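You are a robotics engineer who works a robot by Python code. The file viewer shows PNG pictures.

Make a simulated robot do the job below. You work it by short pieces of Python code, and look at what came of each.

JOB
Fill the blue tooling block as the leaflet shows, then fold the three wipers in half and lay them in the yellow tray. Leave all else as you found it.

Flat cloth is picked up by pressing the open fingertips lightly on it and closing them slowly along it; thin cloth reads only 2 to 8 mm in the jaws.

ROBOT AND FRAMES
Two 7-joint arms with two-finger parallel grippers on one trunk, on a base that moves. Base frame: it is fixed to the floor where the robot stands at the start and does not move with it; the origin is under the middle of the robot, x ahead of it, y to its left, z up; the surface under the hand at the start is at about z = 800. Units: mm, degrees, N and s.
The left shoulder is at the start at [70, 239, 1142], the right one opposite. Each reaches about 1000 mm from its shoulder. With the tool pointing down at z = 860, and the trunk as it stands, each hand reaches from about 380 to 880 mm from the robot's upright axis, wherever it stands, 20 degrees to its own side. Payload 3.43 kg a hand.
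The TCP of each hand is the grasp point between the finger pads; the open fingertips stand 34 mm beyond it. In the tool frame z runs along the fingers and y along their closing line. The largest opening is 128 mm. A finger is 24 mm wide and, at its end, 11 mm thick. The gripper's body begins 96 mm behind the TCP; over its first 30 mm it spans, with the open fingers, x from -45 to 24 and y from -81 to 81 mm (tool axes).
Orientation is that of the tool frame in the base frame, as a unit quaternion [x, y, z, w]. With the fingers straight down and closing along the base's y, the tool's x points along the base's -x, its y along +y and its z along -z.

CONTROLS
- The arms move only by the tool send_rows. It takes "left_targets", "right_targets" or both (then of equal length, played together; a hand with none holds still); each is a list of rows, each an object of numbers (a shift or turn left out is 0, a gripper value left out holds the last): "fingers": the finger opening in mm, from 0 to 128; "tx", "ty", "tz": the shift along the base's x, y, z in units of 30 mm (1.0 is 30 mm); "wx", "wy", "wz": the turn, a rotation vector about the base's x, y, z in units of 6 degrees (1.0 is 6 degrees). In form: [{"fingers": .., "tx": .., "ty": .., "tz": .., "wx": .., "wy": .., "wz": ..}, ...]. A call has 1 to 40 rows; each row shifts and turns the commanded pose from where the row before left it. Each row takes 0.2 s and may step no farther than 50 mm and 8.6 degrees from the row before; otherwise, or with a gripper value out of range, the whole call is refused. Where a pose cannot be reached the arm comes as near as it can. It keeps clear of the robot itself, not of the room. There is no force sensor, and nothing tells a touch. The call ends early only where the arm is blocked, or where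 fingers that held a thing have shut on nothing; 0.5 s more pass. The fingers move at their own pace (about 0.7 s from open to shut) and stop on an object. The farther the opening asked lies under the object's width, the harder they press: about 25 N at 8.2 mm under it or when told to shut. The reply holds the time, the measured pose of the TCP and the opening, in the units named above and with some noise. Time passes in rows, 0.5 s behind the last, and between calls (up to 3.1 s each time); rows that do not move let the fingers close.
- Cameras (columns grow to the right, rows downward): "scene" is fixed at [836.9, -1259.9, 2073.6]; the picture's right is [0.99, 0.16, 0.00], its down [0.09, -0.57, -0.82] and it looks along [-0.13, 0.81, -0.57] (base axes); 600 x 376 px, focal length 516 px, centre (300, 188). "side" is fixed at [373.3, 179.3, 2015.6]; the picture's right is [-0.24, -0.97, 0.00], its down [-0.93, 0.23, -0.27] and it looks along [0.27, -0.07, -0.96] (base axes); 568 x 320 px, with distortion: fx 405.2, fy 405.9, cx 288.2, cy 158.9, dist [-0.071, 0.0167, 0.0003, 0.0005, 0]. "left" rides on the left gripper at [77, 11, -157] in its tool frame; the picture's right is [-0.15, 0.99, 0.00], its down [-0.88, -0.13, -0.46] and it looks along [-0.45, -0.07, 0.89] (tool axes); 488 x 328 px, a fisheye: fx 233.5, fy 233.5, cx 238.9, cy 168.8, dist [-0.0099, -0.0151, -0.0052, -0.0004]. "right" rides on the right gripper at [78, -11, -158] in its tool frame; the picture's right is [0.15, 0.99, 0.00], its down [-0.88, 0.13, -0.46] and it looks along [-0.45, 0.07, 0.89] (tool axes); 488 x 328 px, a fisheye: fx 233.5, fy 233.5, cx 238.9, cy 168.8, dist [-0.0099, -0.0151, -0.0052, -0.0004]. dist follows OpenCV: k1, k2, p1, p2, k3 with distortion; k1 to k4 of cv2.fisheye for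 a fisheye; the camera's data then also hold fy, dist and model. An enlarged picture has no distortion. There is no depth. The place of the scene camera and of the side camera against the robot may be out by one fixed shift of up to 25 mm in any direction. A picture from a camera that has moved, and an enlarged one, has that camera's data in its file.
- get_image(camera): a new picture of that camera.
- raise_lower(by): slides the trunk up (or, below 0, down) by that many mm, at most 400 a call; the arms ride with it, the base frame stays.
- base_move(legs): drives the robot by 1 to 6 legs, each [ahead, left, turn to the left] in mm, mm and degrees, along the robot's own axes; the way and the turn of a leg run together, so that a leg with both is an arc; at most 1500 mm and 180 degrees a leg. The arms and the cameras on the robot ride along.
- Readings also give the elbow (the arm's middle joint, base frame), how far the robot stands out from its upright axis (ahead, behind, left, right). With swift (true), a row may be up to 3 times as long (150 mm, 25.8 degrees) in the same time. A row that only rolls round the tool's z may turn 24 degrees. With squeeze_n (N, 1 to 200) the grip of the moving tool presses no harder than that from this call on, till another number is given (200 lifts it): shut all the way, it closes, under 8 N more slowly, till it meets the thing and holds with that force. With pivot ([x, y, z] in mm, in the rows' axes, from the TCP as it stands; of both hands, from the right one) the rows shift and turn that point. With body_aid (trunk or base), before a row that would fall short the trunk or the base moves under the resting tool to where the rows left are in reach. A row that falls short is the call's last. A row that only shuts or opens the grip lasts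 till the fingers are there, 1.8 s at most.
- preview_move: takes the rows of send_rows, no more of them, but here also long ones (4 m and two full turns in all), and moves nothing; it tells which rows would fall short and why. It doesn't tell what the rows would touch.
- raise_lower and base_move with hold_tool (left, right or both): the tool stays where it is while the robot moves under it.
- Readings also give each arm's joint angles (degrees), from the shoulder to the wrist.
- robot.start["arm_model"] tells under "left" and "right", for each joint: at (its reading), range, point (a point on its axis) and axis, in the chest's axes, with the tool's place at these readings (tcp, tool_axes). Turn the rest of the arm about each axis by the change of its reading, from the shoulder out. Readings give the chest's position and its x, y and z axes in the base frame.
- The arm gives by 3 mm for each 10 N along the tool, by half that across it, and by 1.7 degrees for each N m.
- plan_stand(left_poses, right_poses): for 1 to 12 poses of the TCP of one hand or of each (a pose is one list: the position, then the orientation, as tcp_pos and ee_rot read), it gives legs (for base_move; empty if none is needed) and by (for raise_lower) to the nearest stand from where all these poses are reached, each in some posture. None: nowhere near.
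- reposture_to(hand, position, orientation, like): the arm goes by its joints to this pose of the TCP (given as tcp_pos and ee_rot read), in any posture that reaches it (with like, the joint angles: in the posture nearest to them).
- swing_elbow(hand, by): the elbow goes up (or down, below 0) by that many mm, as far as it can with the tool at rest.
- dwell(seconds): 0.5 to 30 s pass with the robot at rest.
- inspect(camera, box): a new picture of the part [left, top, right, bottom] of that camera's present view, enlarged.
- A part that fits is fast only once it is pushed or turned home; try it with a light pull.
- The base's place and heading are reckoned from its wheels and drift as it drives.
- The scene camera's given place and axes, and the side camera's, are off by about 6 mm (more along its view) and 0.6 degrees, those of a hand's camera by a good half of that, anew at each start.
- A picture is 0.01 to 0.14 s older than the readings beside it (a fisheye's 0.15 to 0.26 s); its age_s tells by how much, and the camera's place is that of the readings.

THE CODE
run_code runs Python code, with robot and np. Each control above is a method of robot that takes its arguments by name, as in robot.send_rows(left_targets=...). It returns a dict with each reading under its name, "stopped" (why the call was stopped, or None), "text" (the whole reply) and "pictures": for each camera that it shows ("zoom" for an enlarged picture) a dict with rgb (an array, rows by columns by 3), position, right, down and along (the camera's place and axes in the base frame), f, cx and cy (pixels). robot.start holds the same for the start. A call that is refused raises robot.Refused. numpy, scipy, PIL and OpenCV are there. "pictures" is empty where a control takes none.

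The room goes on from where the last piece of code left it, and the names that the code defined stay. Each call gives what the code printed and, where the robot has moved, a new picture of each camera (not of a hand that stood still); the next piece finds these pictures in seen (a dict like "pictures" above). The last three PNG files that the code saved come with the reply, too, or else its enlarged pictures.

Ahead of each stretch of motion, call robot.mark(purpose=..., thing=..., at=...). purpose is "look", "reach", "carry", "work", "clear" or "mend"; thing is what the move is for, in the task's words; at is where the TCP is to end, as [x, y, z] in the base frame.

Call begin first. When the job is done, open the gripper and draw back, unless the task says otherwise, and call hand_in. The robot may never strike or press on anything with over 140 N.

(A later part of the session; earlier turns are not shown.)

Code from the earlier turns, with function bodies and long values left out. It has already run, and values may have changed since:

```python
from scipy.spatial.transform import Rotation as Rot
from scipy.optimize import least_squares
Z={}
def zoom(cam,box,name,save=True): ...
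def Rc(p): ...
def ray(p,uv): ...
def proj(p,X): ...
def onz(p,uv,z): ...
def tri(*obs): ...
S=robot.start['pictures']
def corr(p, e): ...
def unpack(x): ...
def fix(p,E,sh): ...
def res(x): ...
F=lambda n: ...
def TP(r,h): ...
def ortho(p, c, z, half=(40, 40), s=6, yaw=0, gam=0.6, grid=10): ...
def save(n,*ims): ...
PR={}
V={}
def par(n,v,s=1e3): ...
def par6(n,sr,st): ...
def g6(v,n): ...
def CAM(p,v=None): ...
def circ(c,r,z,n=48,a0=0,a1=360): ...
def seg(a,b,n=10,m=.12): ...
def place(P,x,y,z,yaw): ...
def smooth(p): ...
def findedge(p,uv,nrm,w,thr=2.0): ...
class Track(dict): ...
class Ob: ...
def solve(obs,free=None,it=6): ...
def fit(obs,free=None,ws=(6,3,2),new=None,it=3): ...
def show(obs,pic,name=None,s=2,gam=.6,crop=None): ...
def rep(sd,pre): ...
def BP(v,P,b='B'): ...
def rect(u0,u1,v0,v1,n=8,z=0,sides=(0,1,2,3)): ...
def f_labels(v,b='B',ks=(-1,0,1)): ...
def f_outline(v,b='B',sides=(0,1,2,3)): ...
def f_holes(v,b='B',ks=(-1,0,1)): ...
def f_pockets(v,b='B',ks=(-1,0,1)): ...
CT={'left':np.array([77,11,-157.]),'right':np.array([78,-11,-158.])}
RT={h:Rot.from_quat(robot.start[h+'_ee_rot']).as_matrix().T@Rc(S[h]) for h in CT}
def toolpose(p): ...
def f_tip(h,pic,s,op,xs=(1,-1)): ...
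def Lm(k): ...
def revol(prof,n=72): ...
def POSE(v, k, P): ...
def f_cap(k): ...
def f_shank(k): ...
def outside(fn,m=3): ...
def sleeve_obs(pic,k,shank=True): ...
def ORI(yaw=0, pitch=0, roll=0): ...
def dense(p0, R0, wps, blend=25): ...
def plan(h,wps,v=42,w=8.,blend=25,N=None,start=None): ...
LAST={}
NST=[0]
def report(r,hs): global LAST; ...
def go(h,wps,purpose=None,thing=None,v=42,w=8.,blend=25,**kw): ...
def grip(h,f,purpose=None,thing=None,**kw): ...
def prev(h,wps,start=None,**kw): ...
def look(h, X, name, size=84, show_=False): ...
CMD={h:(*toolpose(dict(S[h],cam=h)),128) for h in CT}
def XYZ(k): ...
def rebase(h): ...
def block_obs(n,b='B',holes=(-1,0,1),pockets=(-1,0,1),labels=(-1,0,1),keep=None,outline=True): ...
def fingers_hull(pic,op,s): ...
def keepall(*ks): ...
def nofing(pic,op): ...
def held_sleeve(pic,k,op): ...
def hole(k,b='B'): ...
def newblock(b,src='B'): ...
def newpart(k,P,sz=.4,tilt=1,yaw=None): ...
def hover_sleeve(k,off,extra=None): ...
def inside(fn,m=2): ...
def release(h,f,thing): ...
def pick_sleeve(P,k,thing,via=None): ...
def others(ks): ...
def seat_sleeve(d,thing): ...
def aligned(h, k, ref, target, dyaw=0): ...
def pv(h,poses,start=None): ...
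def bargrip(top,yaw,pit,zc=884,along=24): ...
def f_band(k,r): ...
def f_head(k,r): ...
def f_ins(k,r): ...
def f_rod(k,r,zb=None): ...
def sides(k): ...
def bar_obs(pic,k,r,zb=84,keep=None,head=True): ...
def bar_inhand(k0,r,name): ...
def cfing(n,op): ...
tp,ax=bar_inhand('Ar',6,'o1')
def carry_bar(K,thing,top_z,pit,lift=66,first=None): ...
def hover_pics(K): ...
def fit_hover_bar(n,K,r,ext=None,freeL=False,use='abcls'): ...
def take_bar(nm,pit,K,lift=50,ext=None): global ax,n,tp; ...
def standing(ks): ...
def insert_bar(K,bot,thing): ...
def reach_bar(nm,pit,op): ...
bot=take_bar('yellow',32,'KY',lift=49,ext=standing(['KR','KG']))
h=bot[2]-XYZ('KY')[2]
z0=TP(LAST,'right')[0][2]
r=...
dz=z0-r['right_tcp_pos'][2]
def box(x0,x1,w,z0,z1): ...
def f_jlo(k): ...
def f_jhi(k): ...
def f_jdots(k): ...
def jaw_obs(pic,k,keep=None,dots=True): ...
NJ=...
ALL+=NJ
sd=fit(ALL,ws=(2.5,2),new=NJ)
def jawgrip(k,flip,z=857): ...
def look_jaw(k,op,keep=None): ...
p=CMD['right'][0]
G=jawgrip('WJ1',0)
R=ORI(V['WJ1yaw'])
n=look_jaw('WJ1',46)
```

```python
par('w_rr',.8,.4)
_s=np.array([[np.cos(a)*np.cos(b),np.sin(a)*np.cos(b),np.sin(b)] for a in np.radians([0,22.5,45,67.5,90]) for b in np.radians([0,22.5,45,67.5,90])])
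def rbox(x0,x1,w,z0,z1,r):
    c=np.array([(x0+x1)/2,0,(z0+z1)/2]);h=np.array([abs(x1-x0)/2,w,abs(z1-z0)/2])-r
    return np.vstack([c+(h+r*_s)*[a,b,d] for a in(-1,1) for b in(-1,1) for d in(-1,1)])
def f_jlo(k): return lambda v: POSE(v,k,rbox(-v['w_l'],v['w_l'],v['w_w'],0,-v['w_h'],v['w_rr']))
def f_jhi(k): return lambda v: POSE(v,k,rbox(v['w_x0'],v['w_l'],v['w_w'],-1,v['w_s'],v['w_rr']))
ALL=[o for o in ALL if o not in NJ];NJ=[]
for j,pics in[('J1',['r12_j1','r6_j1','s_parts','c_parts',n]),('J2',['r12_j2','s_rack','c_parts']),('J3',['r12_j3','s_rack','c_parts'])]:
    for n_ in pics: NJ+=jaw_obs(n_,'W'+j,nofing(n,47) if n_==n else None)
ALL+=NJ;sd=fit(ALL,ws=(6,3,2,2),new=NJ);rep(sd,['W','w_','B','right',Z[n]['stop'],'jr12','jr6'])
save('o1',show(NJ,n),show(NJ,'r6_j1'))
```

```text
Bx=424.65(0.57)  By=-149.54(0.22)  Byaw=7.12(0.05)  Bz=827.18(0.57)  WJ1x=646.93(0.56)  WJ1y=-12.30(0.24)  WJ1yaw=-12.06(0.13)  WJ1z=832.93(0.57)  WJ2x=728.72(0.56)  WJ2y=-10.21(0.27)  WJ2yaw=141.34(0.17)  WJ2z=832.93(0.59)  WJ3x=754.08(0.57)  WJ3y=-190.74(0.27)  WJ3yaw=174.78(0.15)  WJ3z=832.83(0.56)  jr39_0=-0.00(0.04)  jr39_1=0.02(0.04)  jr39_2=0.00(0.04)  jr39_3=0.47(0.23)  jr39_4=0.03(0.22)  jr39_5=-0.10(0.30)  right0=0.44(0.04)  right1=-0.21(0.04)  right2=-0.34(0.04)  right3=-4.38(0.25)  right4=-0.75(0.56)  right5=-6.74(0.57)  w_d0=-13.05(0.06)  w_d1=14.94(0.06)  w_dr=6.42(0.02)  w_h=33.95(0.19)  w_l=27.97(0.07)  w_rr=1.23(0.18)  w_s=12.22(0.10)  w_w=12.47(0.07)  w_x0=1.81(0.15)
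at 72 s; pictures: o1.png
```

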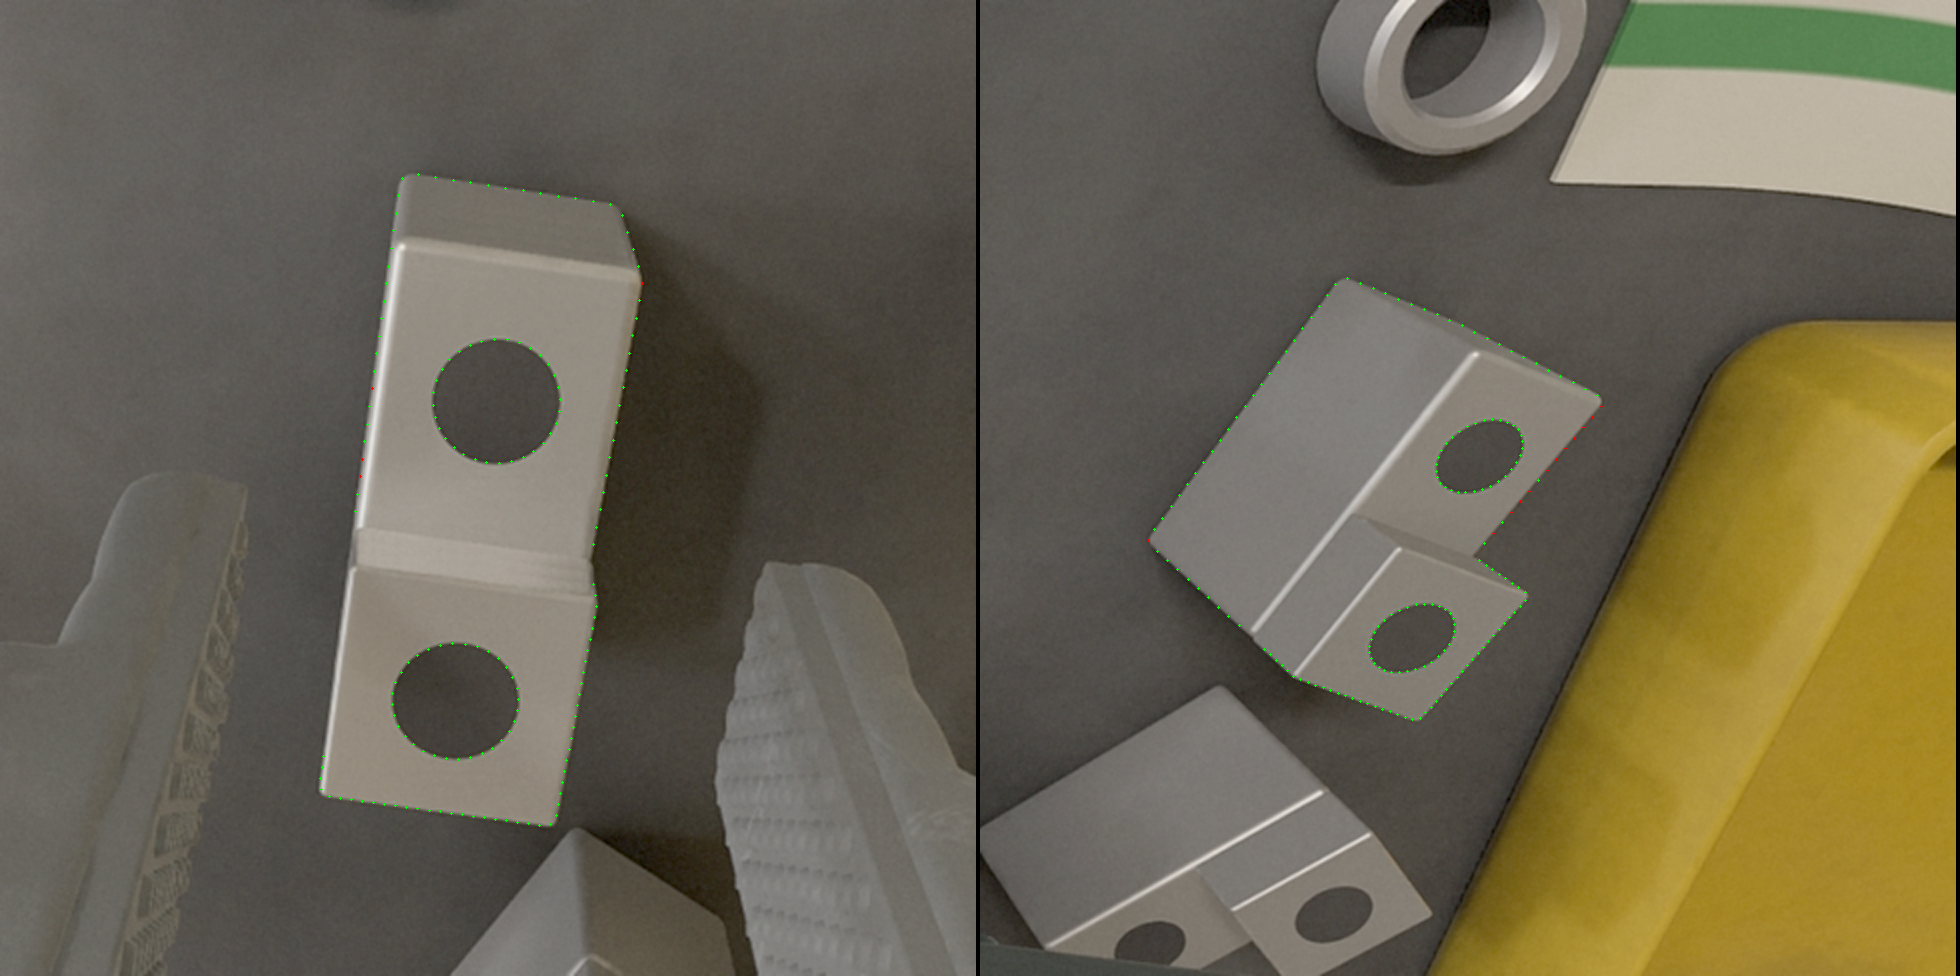

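```python
def pocket(k,b='B'): return BP(V,[(V['b_pu'],V['b_pv']+k*V['b_ps'],0)],b)[0]
def inhand(pic,k='H_'):
    p,R=toolpose(Z[pic]);o=POSE(V,k,np.vstack([np.zeros(3),np.eye(3)]));return R.T@(o[0]-p),R.T@(o[1:]-o[0]).T
def setpart(k,P,M,sz=.4,tilt=1.):
    yaw=np.degrees(np.arctan2(M[1,0],M[0,0]));newpart(k,P,sz,tilt,yaw)
def take_jaw(k,thing,hyaw):
    global tp,tM
    G=jawgrip(k,0);e=TP(LAST,'right')[0]-CMD['right'][0]
    go('right',[(G-e*[1,1,0],ORI(hyaw),None,18)],'reach',thing)
    r=grip('right',0);assert 23<r['right_gripper_width']<26
    n=f'g{NST[0]}';look('right',XYZ(k)-[0,0,5],n,96);newpart('H_',XYZ(k),.3,.7,V[k+'yaw'])
    N=jaw_obs(n,'H_',nofing(n,25));sd=fit(N,free=['H_'],ws=(12,6,3,2));rep(sd,['H_']);show(N,n,'o3',s=1)
    tp,tM=inhand(n);print(tp,tM.round(3).tolist())
def jaw_target(k,h=5):
    Rj=Rot.from_euler('z',V['Byaw'],degrees=True).as_matrix();R=Rj@tM.T
    return pocket(k)+[0,0,h+V['w_h']]-R@tp,R
def hover_jaw(k,ext=None):
    n=f'h{NST[0]}';p,R=TP(LAST,'right')
    look('right',p+R@tp-[0,0,20],n+'a',100);look('right',pocket(k)*.7+.3*BP(V,[(0,0,0)])[0],n+'w',200);look('scene',pocket(k)+[0,0,20],n+'c',100);look('left',pocket(k)+[0,0,20],n+'l')
    p,R=toolpose(Z[n+'a']);setpart('H_',p+R@tp,R@tM,.4,.7)
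    kf=cfing(n+'a',25);kc=keepall(kf,outside(f_jlo('H_')),outside(f_jhi('H_')),others([-1,0,1]),standing(['KR','KY','KG']),ext)
    ob=jaw_obs(n+'a','H_',kf)
    for x in 'aw': ob+=block_obs(n+x,holes=(),keep=kc,outline=x=='w')
    fr=['H_',Z[n+'a']['stop']];sd=fit(ob,free=fr,ws=(10,6,3,2));rep(sd,fr)
    save('o1',show(ob,n+'a',s=1),show(ob,n+'w',s=1));save('o2',show([Ob(n+'c',f_jlo('H_'),'pt',[(0,0)])][:0],n+'c',s=1),show([],n+'l',s=1))
    bot=POSE(V,'H_',[(0,0,-V['w_h'])])[0];print('bottom-pocket',bot-pocket(k),'yaw',(V['H_yaw']-V['Byaw']+180)%360-180)
    return bot,n,ob
take_jaw('WJ1','first stepped jaw',V['WJ1yaw'])
T,R=jaw_target(1);p=CMD['right'][0];print(T)
go('right',[(p+[0,0,52],None,None,25),((500,8,925),),((400,2,925),R),((T[0],T[1],920),),(T,None,None,14)],'carry','first stepped jaw',blend=30)
bot,n,ob=hover_jaw(1)
```

```text
right t 72.9 tcp [650.8 -13.8 856.6] err [-0.45 -0.43 -0.4 ] [ 0.14  0.22 -0.11] w 47.4 q [67.0, 10.9, -90.2, 70.2, -110.0, 78.2, -106.4] elb [463.0, -288.0, 1175.0] chest [6.2, 1.0, 1341.0]  
right t 73.8 tcp [651.4 -13.8 856.9] err [ 0.15 -0.43 -0.1 ] [ 0.04  0.34 -0.11] w 24.8 q [67.1, 10.8, -90.2, 70.0, -109.8, 78.3, -106.5] elb [463.1, -287.0, 1175.0] chest [6.4, 1.0, 1340.9]  
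H_a=0.20(0.24)  H_b=0.23(0.24)  H_x=647.07(0.11)  H_y=-12.53(0.04)  H_yaw=-11.66(0.19)  H_z=833.24(0.23)
[ 4.1   0.06 23.67] [[-1.0, 0.008, 0.0], [0.009, 1.0, -0.002], [-0.0, -0.002, -1.0]]
[384.47 -69.27 889.8 ]
right t 77.6 tcp [383.8 -68.5 889.8] err [-0.67  0.77 -0.  ] [0.2  0.34 0.02] w 24.8 q [63.8, 26.6, -99.7, 126.1, -121.5, 87.2, -84.4] elb [424.0, -403.0, 1161.0] chest [5.6, 0.5, 1340.8]  
H_a=0.03(0.25)  H_b=0.23(0.25)  H_x=379.91(0.16)  H_y=-69.74(0.14)  H_yaw=7.13(0.20)  H_z=866.29(0.30)  jr42_0=0.00(0.04)  jr42_1=-0.03(0.04)  jr42_2=-0.01(0.04)  jr42_3=-0.46(0.19)  jr42_4=-0.11(0.18)  jr42_5=-0.09(0.24)
bottom-pocket [-0.61  0.    5.16] yaw 0.011085556017519593
at 78 s; pictures: scene, right, side, o3.png, o1.png, o2.png
```

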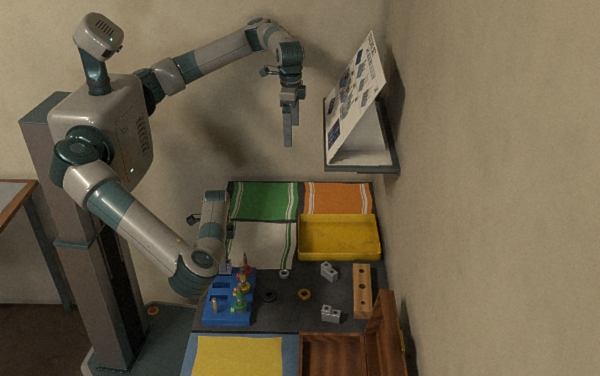

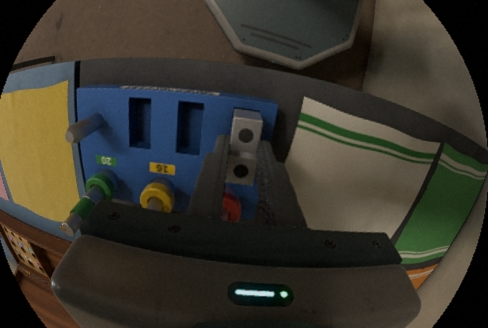

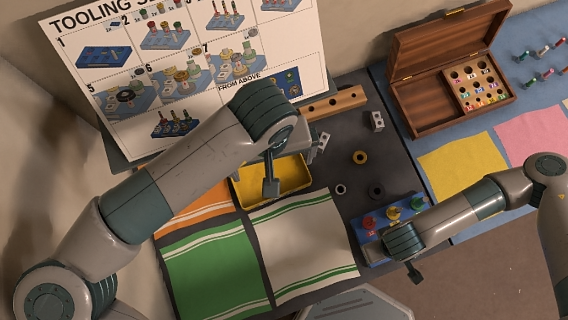

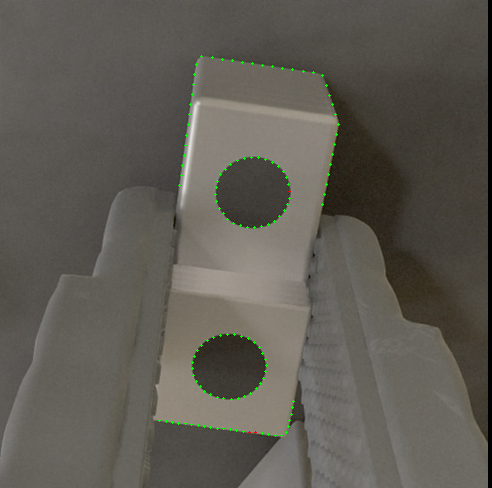

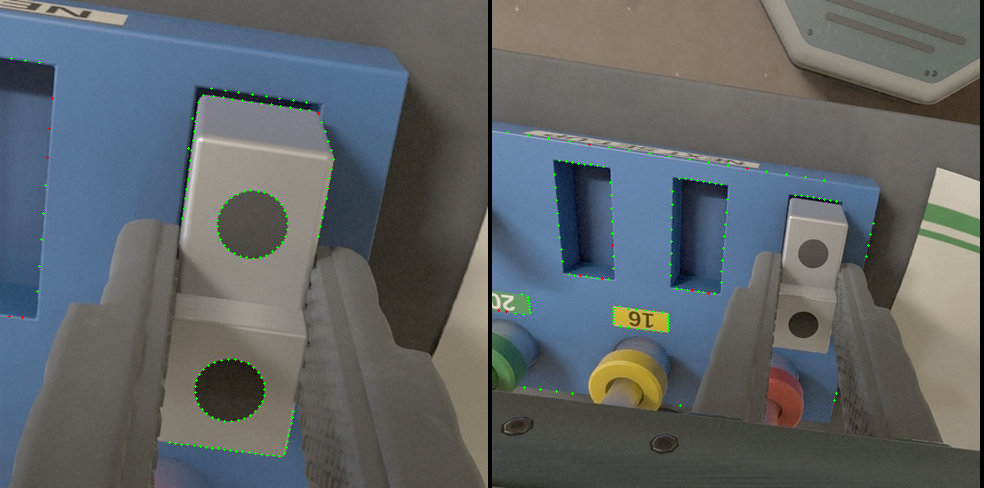

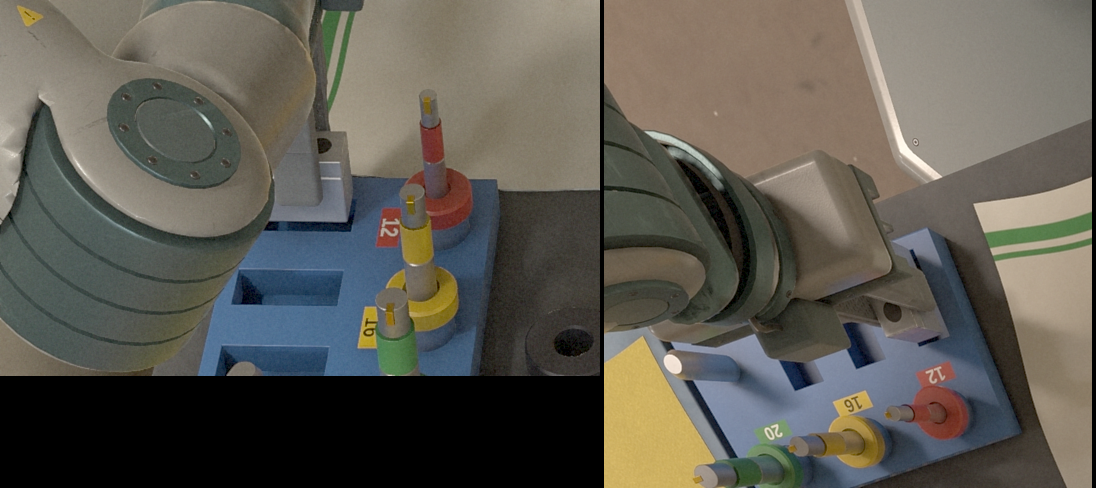

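```python
def insert_jaw(k,bot,thing):
    dy=-((V['H_yaw']-V['Byaw']+180)%360-180)
    p,R=aligned('right','H_',bot,pocket(k),dy);h=bot[2]-pocket(k)[2];z0=TP(LAST,'right')[0][2];e0=z0-CMD['right'][0][2];print('corr',p-CMD['right'][0],dy)
    r=go('right',[(p-[0,0,h-2],R,None,4),(p-[0,0,h+4],None,None,5)],'carry',thing,blend=1)
    assert r['right_tcp_pos'][2]-CMD['right'][0][2]-e0<1.2,'caught on the rim'
    r=go('right',[(p-[0,0,h+19.7+1.3],None,None,10)],'carry',thing)
    dz=z0-r['right_tcp_pos'][2];print('went down',dz,'expected',h+19.7);assert dz>h+18
insert_jaw(1,bot,'first stepped jaw')
release('right',42,'first stepped jaw')
```

```text
corr [0.39 0.03 0.  ] -0.011085556017519593
right t 78.7 tcp [384.7 -68.8 880.5] err [-0.16  0.44 -0.14] [0.26 0.12 0.03] w 24.8 q [63.0, 26.7, -100.3, 125.3, -123.0, 86.6, -84.8] elb [421.0, -403.0, 1156.0] chest [5.6, 0.4, 1340.8]  
right t 79.6 tcp [384.8 -68.3 864.5] err [-0.06  0.94  0.86] [0.15 0.11 0.03] w 24.8 q [61.8, 26.5, -101.2, 123.6, -124.6, 85.4, -85.5] elb [418.0, -402.0, 1148.0] chest [5.5, 0.4, 1340.8]  
went down 25.299999999999955 expected 24.85842440054382
right t 80.2 tcp [384.9 -68.  863.7] err [0.04 1.24 0.06] [0.14 0.22 0.03] w 41.8 q [61.8, 26.4, -101.2, 123.4, -124.5, 85.4, -85.6] elb [418.0, -401.0, 1147.0] chest [5.5, 0.5, 1340.8]
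at 80 s; pictures: scene, right, side
```

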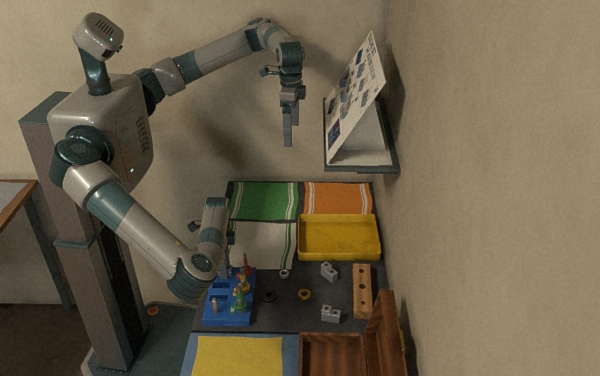

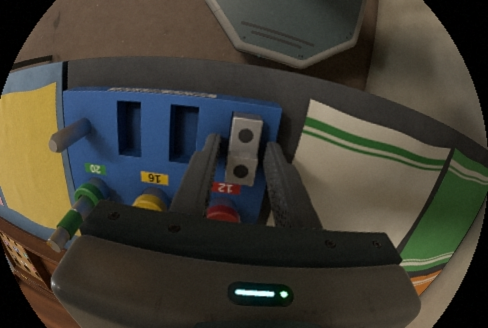

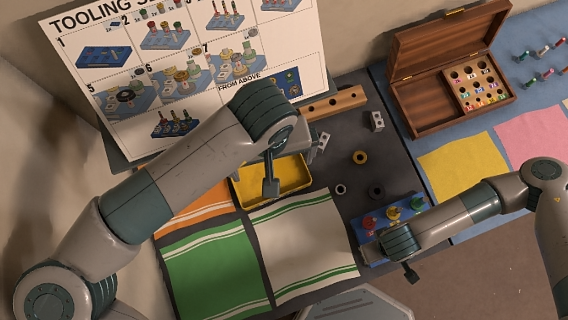

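```python
p=CMD['right'][0];G=jawgrip('WJ2',0);hy=V['WJ2yaw']-180
go('right',[((p[0],p[1],908),None,None,25),((402,8,908),None,46),((520,10,906),ORI(-10)),(G+[-12,0,44],ORI(hy)),(G+[0,0,33],None,None,20)],'reach','second stepped jaw',blend=25)
def look_jaw2(k,op):
    n=f'r{NST[0]}_j';look('right',XYZ(k)-[0,0,5],n,96);newpart('H_',XYZ(k),.3,.05,V[k+'yaw'])
    N=jaw_obs(n,'H_',nofing(n,op));sd=fit(N,free=['H_'],ws=(12,6,3,2));rep(sd,['H_']);dd=XYZ('H_')-XYZ(k);print(dd,V['H_yaw']-V[k+'yaw']);show(N,n,'o1',s=1)
    if np.linalg.norm(dd)<3:
        N=jaw_obs(n,k,nofing(n,op));ALL.extend(N);sd=fit(ALL,ws=(8,3,2),new=N,it=2);rep(sd,[k,'B','right',Z[n]['stop']])
look_jaw2('WJ2',46)
```

```text
right t 84.0 tcp [725.   -7.2 889.6] err [-0.59  0.51 -0.4 ] [ 0.    0.   -0.13] w 45.9 q [70.3, 3.3, -85.8, 50.3, -107.3, 79.6, -93.3] elb [475.0, -231.9, 1199.0] chest [6.5, 1.2, 1340.8]  
H_a=-0.22(2.80)  H_b=-0.19(2.80)  H_x=726.87(0.10)  H_y=-9.62(0.07)  H_yaw=141.07(0.14)  H_z=832.93(0.27)
[-1.85  0.59  0.  ] -0.26718543891689706
Bx=424.58(0.49)  By=-149.41(0.22)  Byaw=7.16(0.04)  Bz=827.33(0.57)  WJ2x=728.39(0.45)  WJ2y=-9.87(0.25)  WJ2yaw=141.25(0.12)  WJ2z=832.88(0.58)  jr46_0=-0.05(0.04)  jr46_1=0.02(0.04)  jr46_2=-0.00(0.04)  jr46_3=0.25(0.28)  jr46_4=1.00(0.23)  jr46_5=0.29(0.31)  right0=0.46(0.04)  right1=-0.19(0.04)  right2=-0.38(0.04)  right3=-4.23(0.24)  right4=-0.59(0.50)  right5=-6.70(0.54)
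at 84 s; pictures: scene, right, side, o1.png
```

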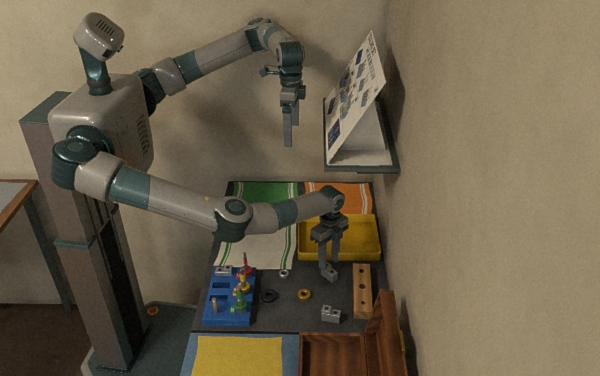

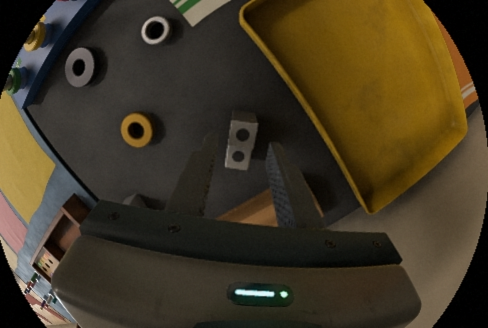

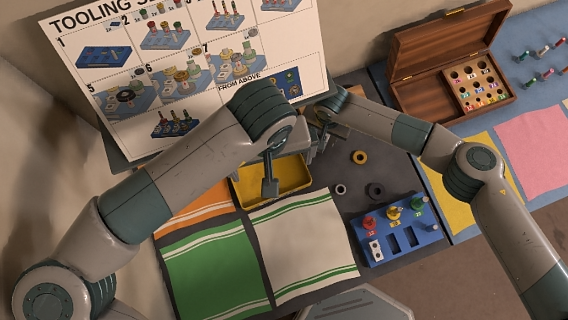

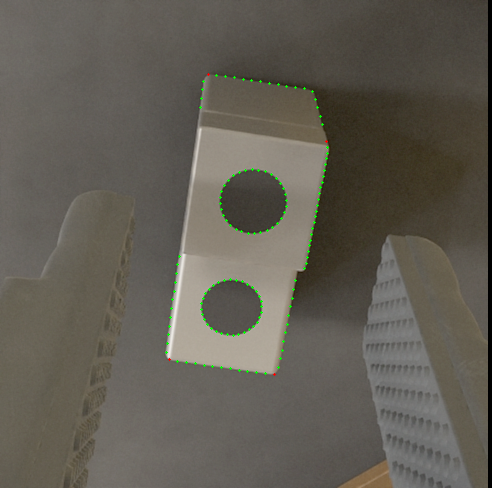

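```python
def local(k,name):
    # part as the hand camera sees it now, in the frame of the arm's readings
    st=Z[name]['stop'];sv={f'{st}{i}':V[f'{st}{i}'] for i in range(6)}
    for a in sv: V[a]=0.
    newpart('Q_',XYZ(k),.3,0,V[k+'yaw']);N=jaw_obs(name,'Q_',nofing(name,46));fit(N,free=['Q_'],ws=(10,4,2));V.update(sv);print(XYZ('Q_'),V['Q_yaw'])
local('WJ2','r46_j')
take_jaw('Q_','second stepped jaw',V['Q_yaw']-180)
T,R=jaw_target(0);p=CMD['right'][0];print(T,np.degrees(np.arctan2(-R[1,0],-R[0,0])))
W=[(p+[0,0,46],None,None,25),((640,-50,915),ORI(-65)),((505,-105,1002),ORI(-120)),((T[0],T[1],1002),ORI(-158)),((T[0],T[1],915),R),(T,None,None,14)]
rows,_=plan('right',W,blend=28);print(len(rows));print(robot.preview_move(right_targets=rows[:40])['text'])
```

```text
[727.06  -9.48 832.89] 141.11041527972353
right t 85.0 tcp [724.   -7.4 856.5] err [-0.54  0.08 -0.5 ] [-0.07  0.15  0.1 ] w 45.9 q [68.1, 1.6, -86.6, 45.7, -107.9, 76.6, -95.7] elb [469.0, -219.0, 1183.0] chest [6.5, 1.3, 1340.8]  
right t 86.0 tcp [724.5  -7.  856.7] err [-0.04  0.48 -0.3 ] [-0.07  0.15  0.1 ] w 24.8 q [68.2, 1.4, -86.6, 45.4, -107.9, 76.7, -95.8] elb [469.0, -218.0, 1183.0] chest [6.7, 1.2, 1340.8]  
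H_a=0.08(0.19)  H_b=-0.07(0.19)  H_x=728.57(0.11)  H_y=-8.96(0.07)  H_yaw=141.13(0.15)  H_z=832.99(0.24)
[-5.78  0.21 23.81] [[1.0, 0.002, 0.002], [0.002, -1.0, -0.003], [0.002, 0.003, -1.0]]
[ 392.91 -124.2   890.08] -172.70771230390002
22
every row is in reach
at 86 s; pictures: scene, right, side, o3.png
```

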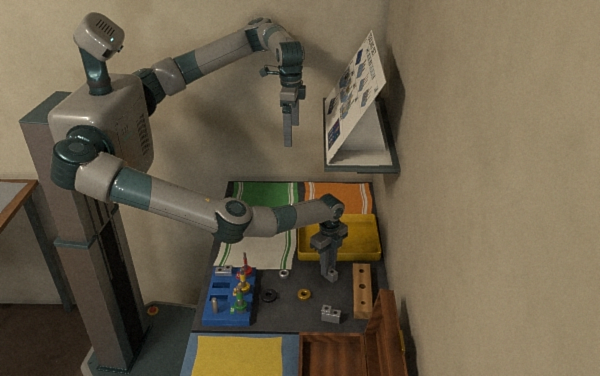

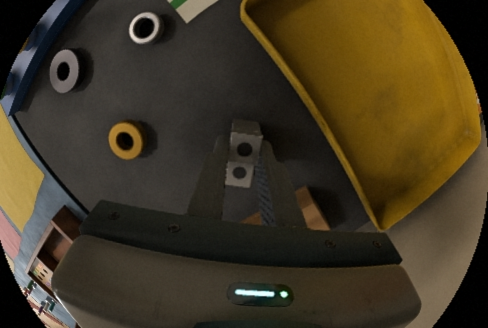

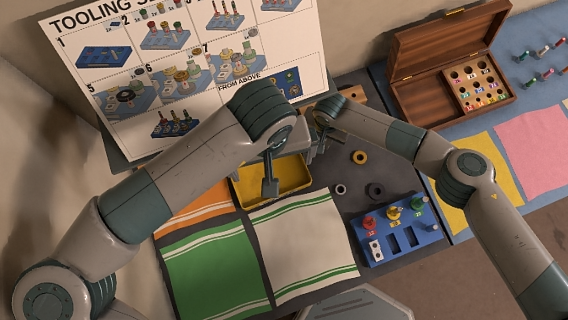

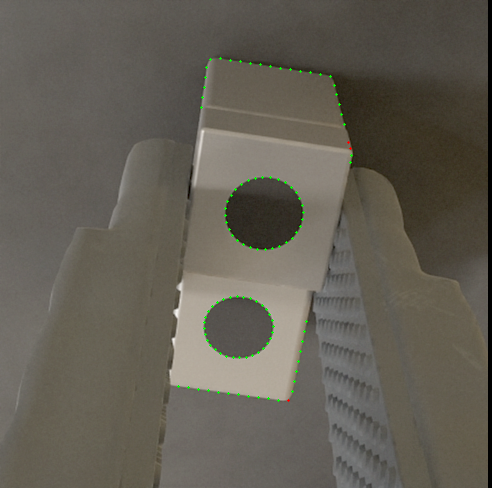

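```python
go('right',W,'carry','second stepped jaw',blend=28)
def seated(ks): return keepall(*[outside(lambda v,k=k: BP(V,box(-29,29,13,0,27)+[V['b_pu'],V['b_pv']+k*V['b_ps'],0])) for k in ks])
def hover_jaw(k,ext=None):
    n=f'h{NST[0]}';p,R=TP(LAST,'right');st=f'jr{NST[0]}_';par6(st,.08,1.0)
    look('right',p+R@tp-[0,0,20],n+'a',100);look('right',pocket(k)*.6+.4*BP(V,[(0,0,0)])[0],n+'w',200);look('scene',pocket(k)+[0,0,20],n+'c',100)
    p,R=toolpose(Z[n+'a']);setpart('H_',p+R@tp,R@tM,.4,.7)
    kf=cfing(n+'a',25);kc=keepall(kf,outside(f_jlo('H_')),outside(f_jhi('H_')),others([-1,0,1]),standing(['KR','KY','KG']),ext)
    ob=jaw_obs(n+'a','H_',kf)
    for x in 'aw': ob+=block_obs(n+x,holes=(),keep=kc,outline=x=='w')
    fr=['H_',st];sd=fit(ob,free=fr,ws=(14,8,5,3,2));rep(sd,fr)
    oc=jaw_obs(n+'c','H_',kf,False);[o.sample(3) for o in oc]
    save('o1',show(ob,n+'a',s=1),show(ob,n+'w',s=1));show(oc,n+'c','o2')
    bot=POSE(V,'H_',[(0,0,-V['w_h'])])[0];print('bottom-pocket',bot-pocket(k),'yaw',(V['H_yaw']-V['Byaw']+180)%360-180)
    return bot,n,ob
bot,n,ob=hover_jaw(0,seated([1]))
```

```text
right t 91.7 tcp [ 392.8 -123.7  890.1] err [-0.11  0.5   0.02] [-0.29 -0.04  0.16] w 24.8 q [52.9, 35.4, -86.2, 128.5, -125.2, 94.3, 83.3] elb [365.0, -461.0, 1121.0] chest [5.4, 0.1, 1341.4]  
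H_a=-0.48(0.28)  H_b=-0.24(0.19)  H_x=387.69(0.17)  H_y=-124.53(0.14)  H_yaw=7.26(0.23)  H_z=866.24(0.32)  jr49_0=-0.10(0.07)  jr49_1=0.09(0.07)  jr49_2=0.04(0.06)  jr49_3=2.67(0.32)  jr49_4=2.94(0.32)  jr49_5=0.81(0.26)
bottom-pocket [0.6  0.25 4.99] yaw 0.10517561368692441
at 92 s; pictures: scene, right, side, o1.png, o2.png
```

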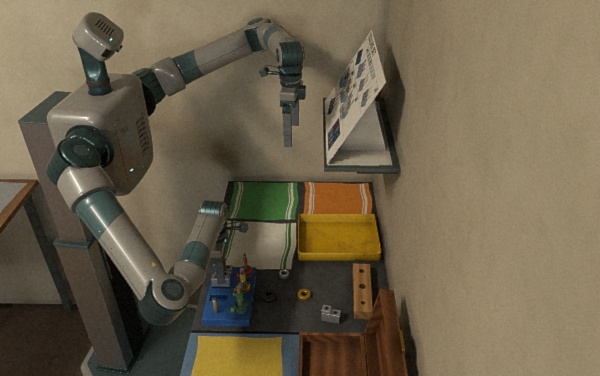

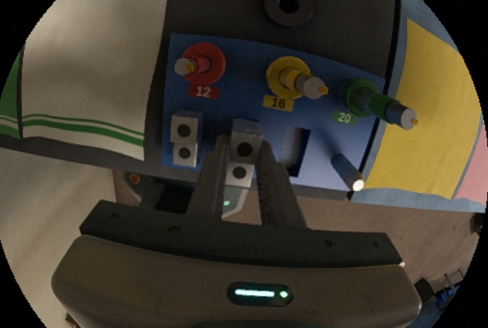

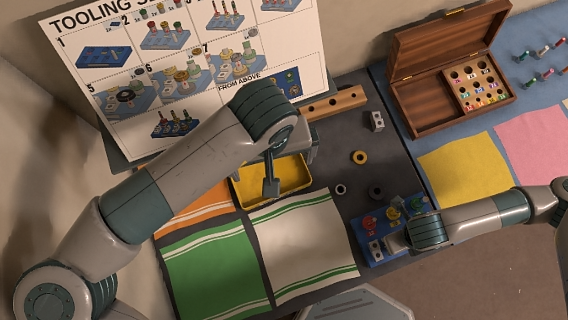

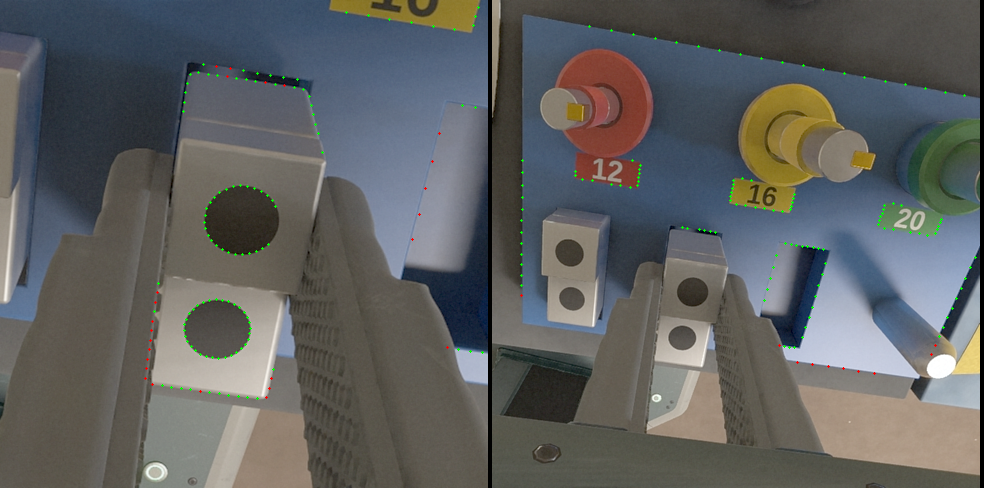

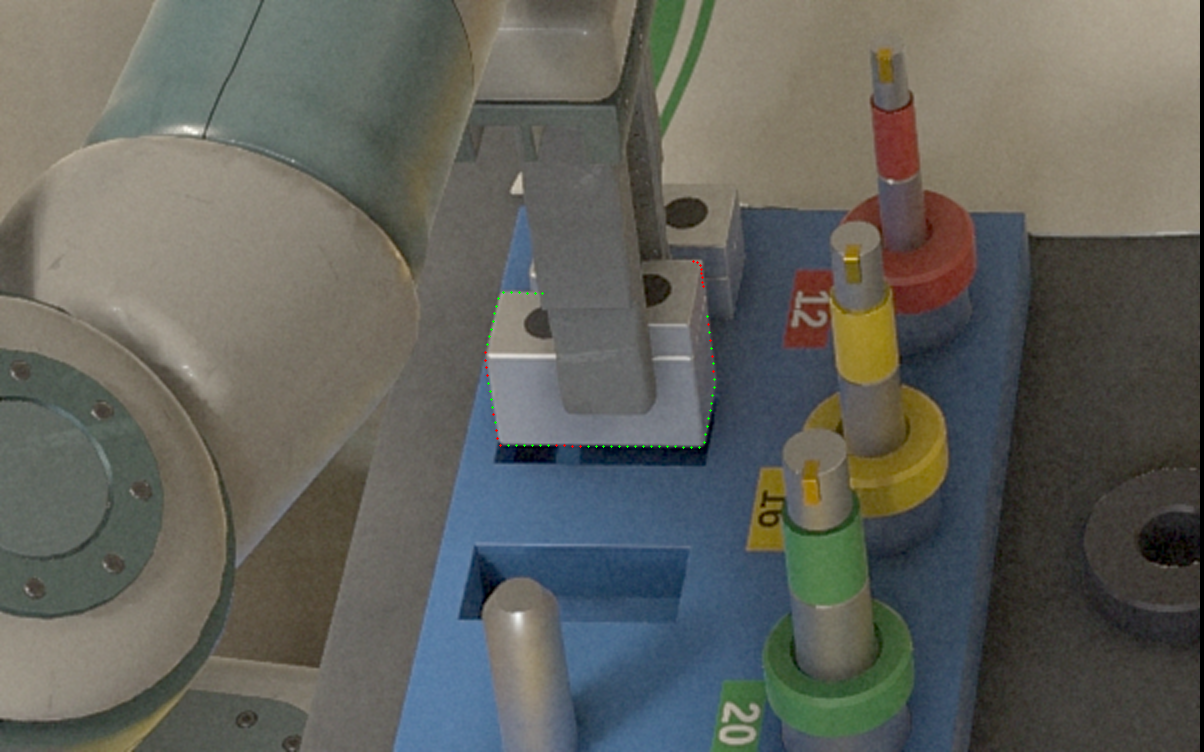

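```python
p,R=TP(LAST,'right');c=Z[n+'a'];print('cam in tool',R.T@(c['position']-p),CT['right']);print((R.T@Rc(c)).T.round(4).tolist(),RT['right'].T.round(4).tolist())
print(toolpose(c)[0],p,c['age_s'])
for m in['g48',n+'a']:
    q=Z[m];C=CAM(q);print(m,q['position'],C['position'],toolpose(q)[0])
print('jaw in cam now',Rc(CAM(c)).T@(XYZ('H_')-CAM(c)['position']))
q=Z['g48'];pp,RR=toolpose(q);print('jaw in cam before',Rc(CAM(q)).T@(pp+RR@tp-CAM(q)['position']))
print(LAST['text'])
```

```text
cam in tool [  78.97  -12.87 -158.68] [  76.3    -9.73 -158.65]
[[0.1457, 0.9894, 0.0011], [-0.8821, 0.1304, -0.4527], [-0.448, 0.065, 0.8917]] [[0.1464, 0.9892, -0.0006], [-0.8797, 0.13, -0.4574], [-0.4524, 0.0674, 0.8893]]
[ 395.76 -119.7   889.72] [ 392.8 -123.7  890.1] 0.18
g48 [ 658.7   34.6 1015.6] [ 653.48   32.76 1021.3 ] [723.98  -5.51 856.81]
h49a [ 469.1 -100.4 1048.9] [ 469.21  -98.74 1055.21] [ 395.76 -119.7   889.72]
jaw in cam now [  2.75  -7.69 207.26]
jaw in cam before [  2.68  -7.69 206.81]
time_s: 91.7
left_tcp_pos: [580.2, 164.4, 1273.2]
left_ee_rot: [-0.001, 1.0, 0.001, 0.0]
left_gripper_width: 128.0
left_joint angles: [109.1, 35.2, -90.7, 101.9, -72.7, 96.9, -112.3]
left_elbow: [419.0, 460.0, 1462.0]
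right_tcp_pos: [392.8, -123.7, 890.1]
right_ee_rot: [0.998, 0.065, 0.001, 0.001]
right_gripper_width: 24.8
right_joint angles: [52.9, 35.4, -86.2, 128.5, -125.2, 94.3, 83.3]
right_elbow: [365.0, -461.0, 1121.0]
right joints allow a turn about the tool's z of: [100.0, -290.0]
trunk travel left (down, up): [-822.0, 118.0]
robot x, y, heading: [1.0, -1.2, 0.1]
stands out: [630.0, 300.0, 530.0, 530.0]
chest position: [5.4, 0.1, 1341.4]
chest axes: [[1.0, 0.0, -0.0041], [0.0, 1.0, -0.0001], [0.0041, 0.0001, 1.0]]
at 92 s; pictures: none, as the robot has not moved
```

```python
pairs=[(TP(robot.start,'right'),S['right']),(TP(LAST,'right'),Z[n+'a'])]
def rr(x):
    o=[]
    for (p,R),c in pairs:
        o+=list(p+R@x[:3]+[x[3],x[4],.65]-c['position'])
        o+=list(100*Rot.from_matrix((Rot.from_rotvec([x[8],x[9],0]).as_matrix()@R@Rot.from_rotvec(x[5:8]).as_matrix()@RT['right']).T@Rc(c)).as_rotvec())
    return o
x=least_squares(rr,np.r_[78,-11,-158,np.zeros(7)]).x;print(x[:5],np.degrees(x[5:]),np.round(rr(x),2))
DW=np.array([x[3],x[4],.65]);RW=Rot.from_rotvec([x[8],x[9],0]).as_matrix()
def prefix(p):
    if p.get('cam')=='right' and not p.get('fixed'):
        p['position']=p['position']-DW;p['right'],p['down'],p['along']=(RW.T@Rc(p)).T;p['fixed']=True
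    return p
CT['right']=x[:3];RT['right']=Rot.from_rotvec(x[5:8]).as_matrix()@RT['right']
for p in Z.values(): prefix(p)
prefix(look.p['right'])
_zoom=zoom
def zoom(cam,box,name,save=True): return prefix(_zoom(cam,box,name,save))
def look(h,X,name,size=84,show_=False):
    p=robot.get_image(camera=h)['pictures'][h] if NST[0]!=look.n.get(h) else look.p[h]
    p['cam']=h;prefix(p);look.n[h]=NST[0];look.p[h]=p
    u=proj(CAM(p),X).mean(0);H,W=p['rgb'].shape[:2];sx=size/2;sy=sx if h in CT else sx*H/W
    u=np.clip(u,[sx,sy],[W-sx,H-sy]);q=zoom(h,[u[0]-sx,u[1]-sy,u[0]+sx,u[1]+sy],name,show_)
    if h in CT:
        st=f'j{h[0]}{NST[0]}_';q['stop']=st
        if st+'0' not in V: par6(st,.04,.35)
    return q
look.n={};look.p={}
par6('jr49_',.05,.4)
NB49=[o for o in ob if o.fn.__qualname__.startswith('block_obs')];ALL+=NB49
sd=solve(ALL,it=10);rep(sd,['right','B','K','jr49','jr46','jr39','f_','W'])
ALLN=len(ALL)
q=Z['g48'];newpart('H_',(728,-9,833),.3,.7,141);N=jaw_obs('g48','H_',nofing('g48',25));V.update({f"{q['stop']}{i}":0. for i in range(6)});fit(N,free=['H_'],ws=(12,6,3,2));tp,tM=inhand('g48');print(tp)
bot,n,ob=hover_jaw(0,seated([1]))
```

```text
[  77.53  -11.37 -158.04    1.23    1.67] [ 0.08  0.14  0.02  0.08 -0.14] [ 0.   -0.   -0.01  0.    0.02 -0.03 -0.    0.    0.01 -0.   -0.02  0.03]
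Bx=424.11(0.22)  By=-149.49(0.17)  Byaw=7.12(0.04)  Bz=827.05(0.57)  KGx=476.82(0.25)  KGy=-218.51(0.22)  KGz=856.34(0.61)  KRx=458.57(0.24)  KRy=-69.53(0.20)  KRz=856.31(0.61)  KYx=467.86(0.25)  KYy=-144.12(0.22)  KYz=856.43(0.62)  WJ1x=646.27(0.25)  WJ1y=-12.41(0.21)  WJ1yaw=-12.04(0.12)  WJ1z=832.95(0.57)  WJ2x=727.94(0.26)  WJ2y=-10.35(0.23)  WJ2yaw=141.22(0.12)  WJ2z=832.98(0.57)  WJ3x=753.32(0.27)  WJ3y=-190.69(0.24)  WJ3yaw=174.80(0.14)  WJ3z=832.79(0.56)  f_w=11.61(0.17)  f_x=0.26(0.36)  f_y=0.76(0.26)  f_z=34.50(0.71)  jr39_0=0.02(0.04)  jr39_1=0.03(0.04)  jr39_2=0.00(0.04)  jr39_3=0.54(0.21)  jr39_4=-0.31(0.21)  jr39_5=-0.19(0.30)  jr46_0=-0.01(0.04)  jr46_1=0.03(0.04)  jr46_2=-0.00(0.04)  jr46_3=0.50(0.24)  jr46_4=0.30(0.23)  jr46_5=0.11(0.31)  jr49_0=-0.02(0.05)  jr49_1=0.00(0.05)  jr49_2=0.00(0.05)  jr49_3=-0.05(0.30)  jr49_4=0.24(0.35)  jr49_5=-0.25(0.28)  right0=0.29(0.04)  right1=-0.15(0.03)  right2=-0.31(0.04)  right3=-2.78(0.22)  right4=0.24(0.37)  right5=-6.66(0.49)
[-5.08  0.04 23.79]
H_a=-0.32(0.26)  H_b=-0.06(0.19)  H_x=387.58(0.17)  H_y=-124.49(0.14)  H_yaw=7.19(0.18)  H_z=866.50(0.32)  jr49_0=-0.02(0.07)  jr49_1=0.01(0.07)  jr49_2=0.00(0.07)  jr49_3=-0.05(0.32)  jr49_4=0.29(0.32)  jr49_5=-0.28(0.27)
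bottom-pocket [0.84 0.44 5.57] yaw 0.07327142187668301
at 92 s; pictures: o1.png, o2.png
```

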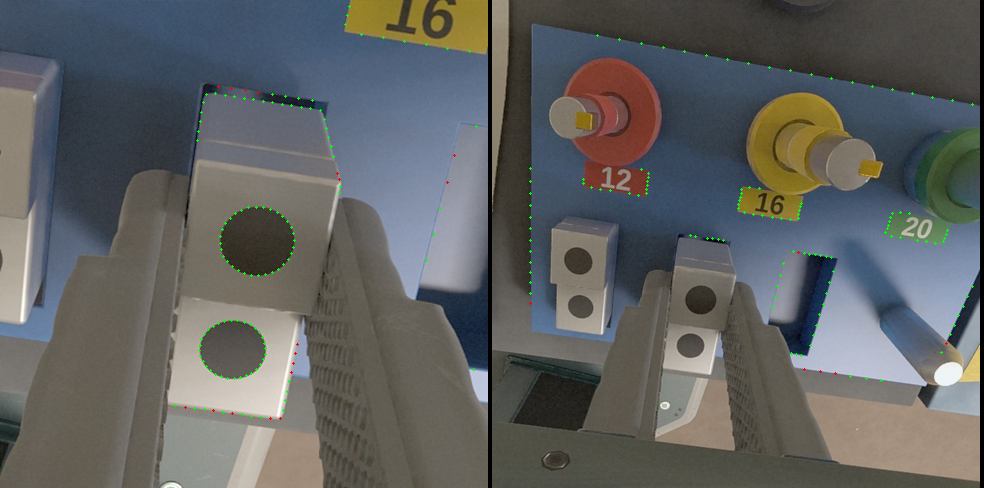

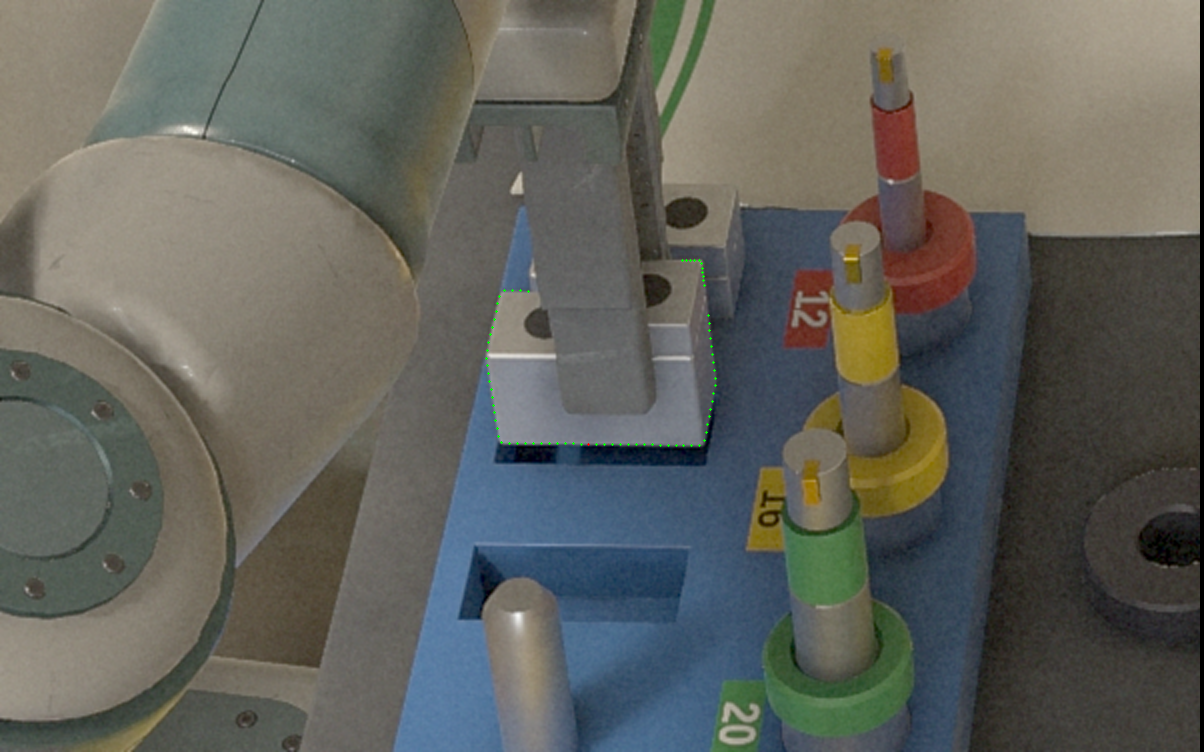

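```python
insert_jaw(0,bot,'second stepped jaw')
release('right',42,'second stepped jaw')
zoom('side',[360,10,470,145],'s_box');zoom('scene',[290,270,420,376],'c_box')
```

```text
corr [-0.77 -0.76  0.  ] -0.07327142187668301
right t 92.7 tcp [ 392.3 -124.8  880.8] err [0.16 0.16 0.29] [-0.04 -0.06  0.12] w 24.8 q [52.7, 35.8, -87.3, 127.7, -125.9, 92.4, 82.8] elb [362.0, -464.0, 1121.0] chest [5.4, 0.1, 1341.1]  
right t 93.6 tcp [ 392.  -124.2  864.7] err [-0.14  0.76  1.19] [-0.04 -0.06  0.12] w 24.8 q [51.4, 35.7, -88.0, 126.1, -127.7, 91.1, 81.9] elb [358.0, -463.0, 1113.0] chest [5.3, 0.1, 1341.1]  
went down 25.399999999999977 expected 25.269286135068068
right t 94.3 tcp [ 392.  -124.2  863.7] err [-0.14  0.76  0.19] [-0.16  0.05  0.12] w 41.8 q [51.3, 35.6, -88.0, 125.9, -127.7, 91.1, 81.8] elb [357.0, -463.0, 1113.0] chest [5.3, 0.1, 1341.1]
at 94 s; pictures: scene, right, side, s_box.png, c_box.png
```

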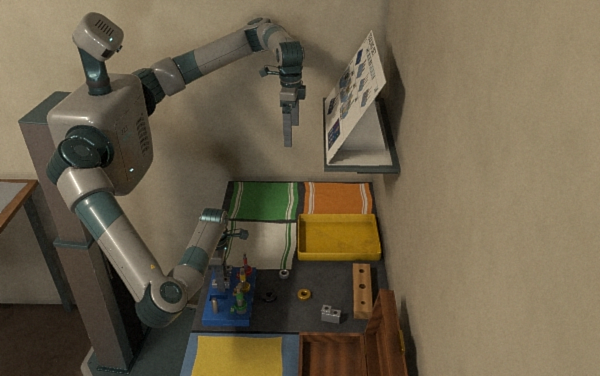

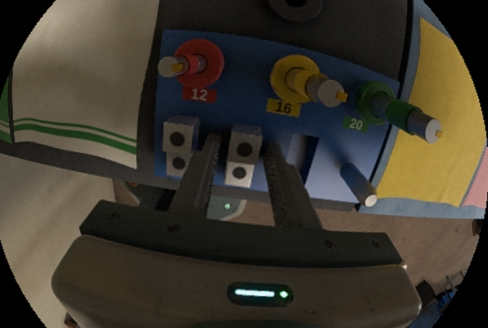

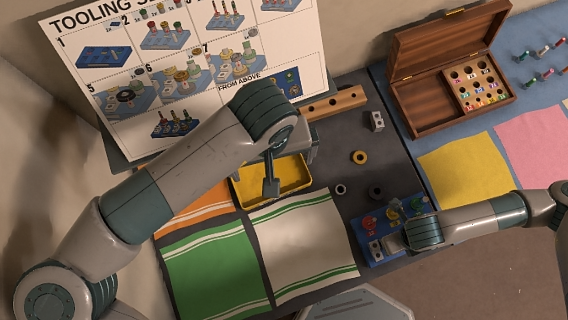

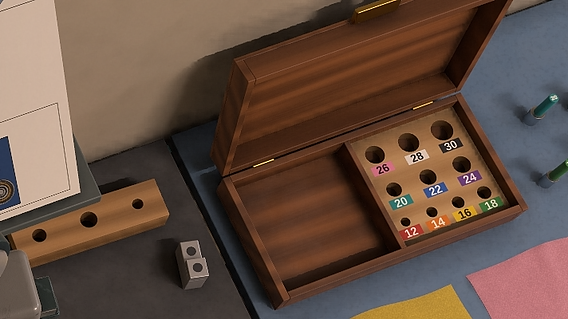

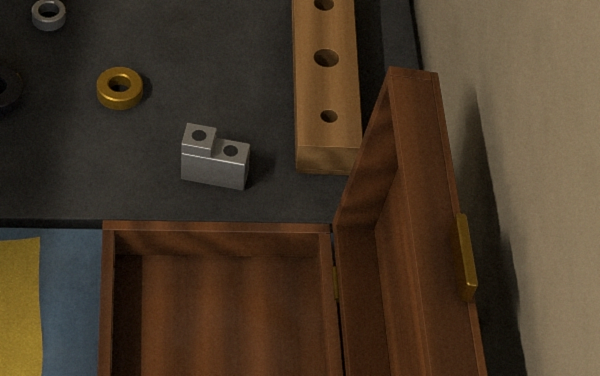

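```python
cb_,sb_=CAM(Z['c_box']),CAM(Z['s_box'])
print(tri((cb_,(390,68)),(sb_,(245,84))),tri((cb_,(437,71)),(sb_,(234,58))),tri((cb_,(332,224)),(sb_,(224,177))),tri((cb_,(104,221)),(sb_,(283,306))))
p=CMD['right'][0];G=jawgrip('WJ3',0);hy=V['WJ3yaw']-360
W=[((p[0],p[1],985),None,None,30),((520,-145,985),ORI(-178),46),(G+[-12,0,55],ORI(hy)),(G+[0,0,33],None,None,20)]
prev('right',W,blend=25)
```

```text
(array([ 889.6 , -255.79, 1018.86]), array([0.03, 0.03])) (array([ 925.36, -253.97, 1019.14]), array([0.24, 0.24])) (array([ 856.1 , -264.07,  840.05]), array([0.52, 0.52])) (array([ 667.19, -283.72,  833.79]), array([2.83, 2.83]))
16 rows
every row is in reach
at 94 s; pictures: scene, side
```

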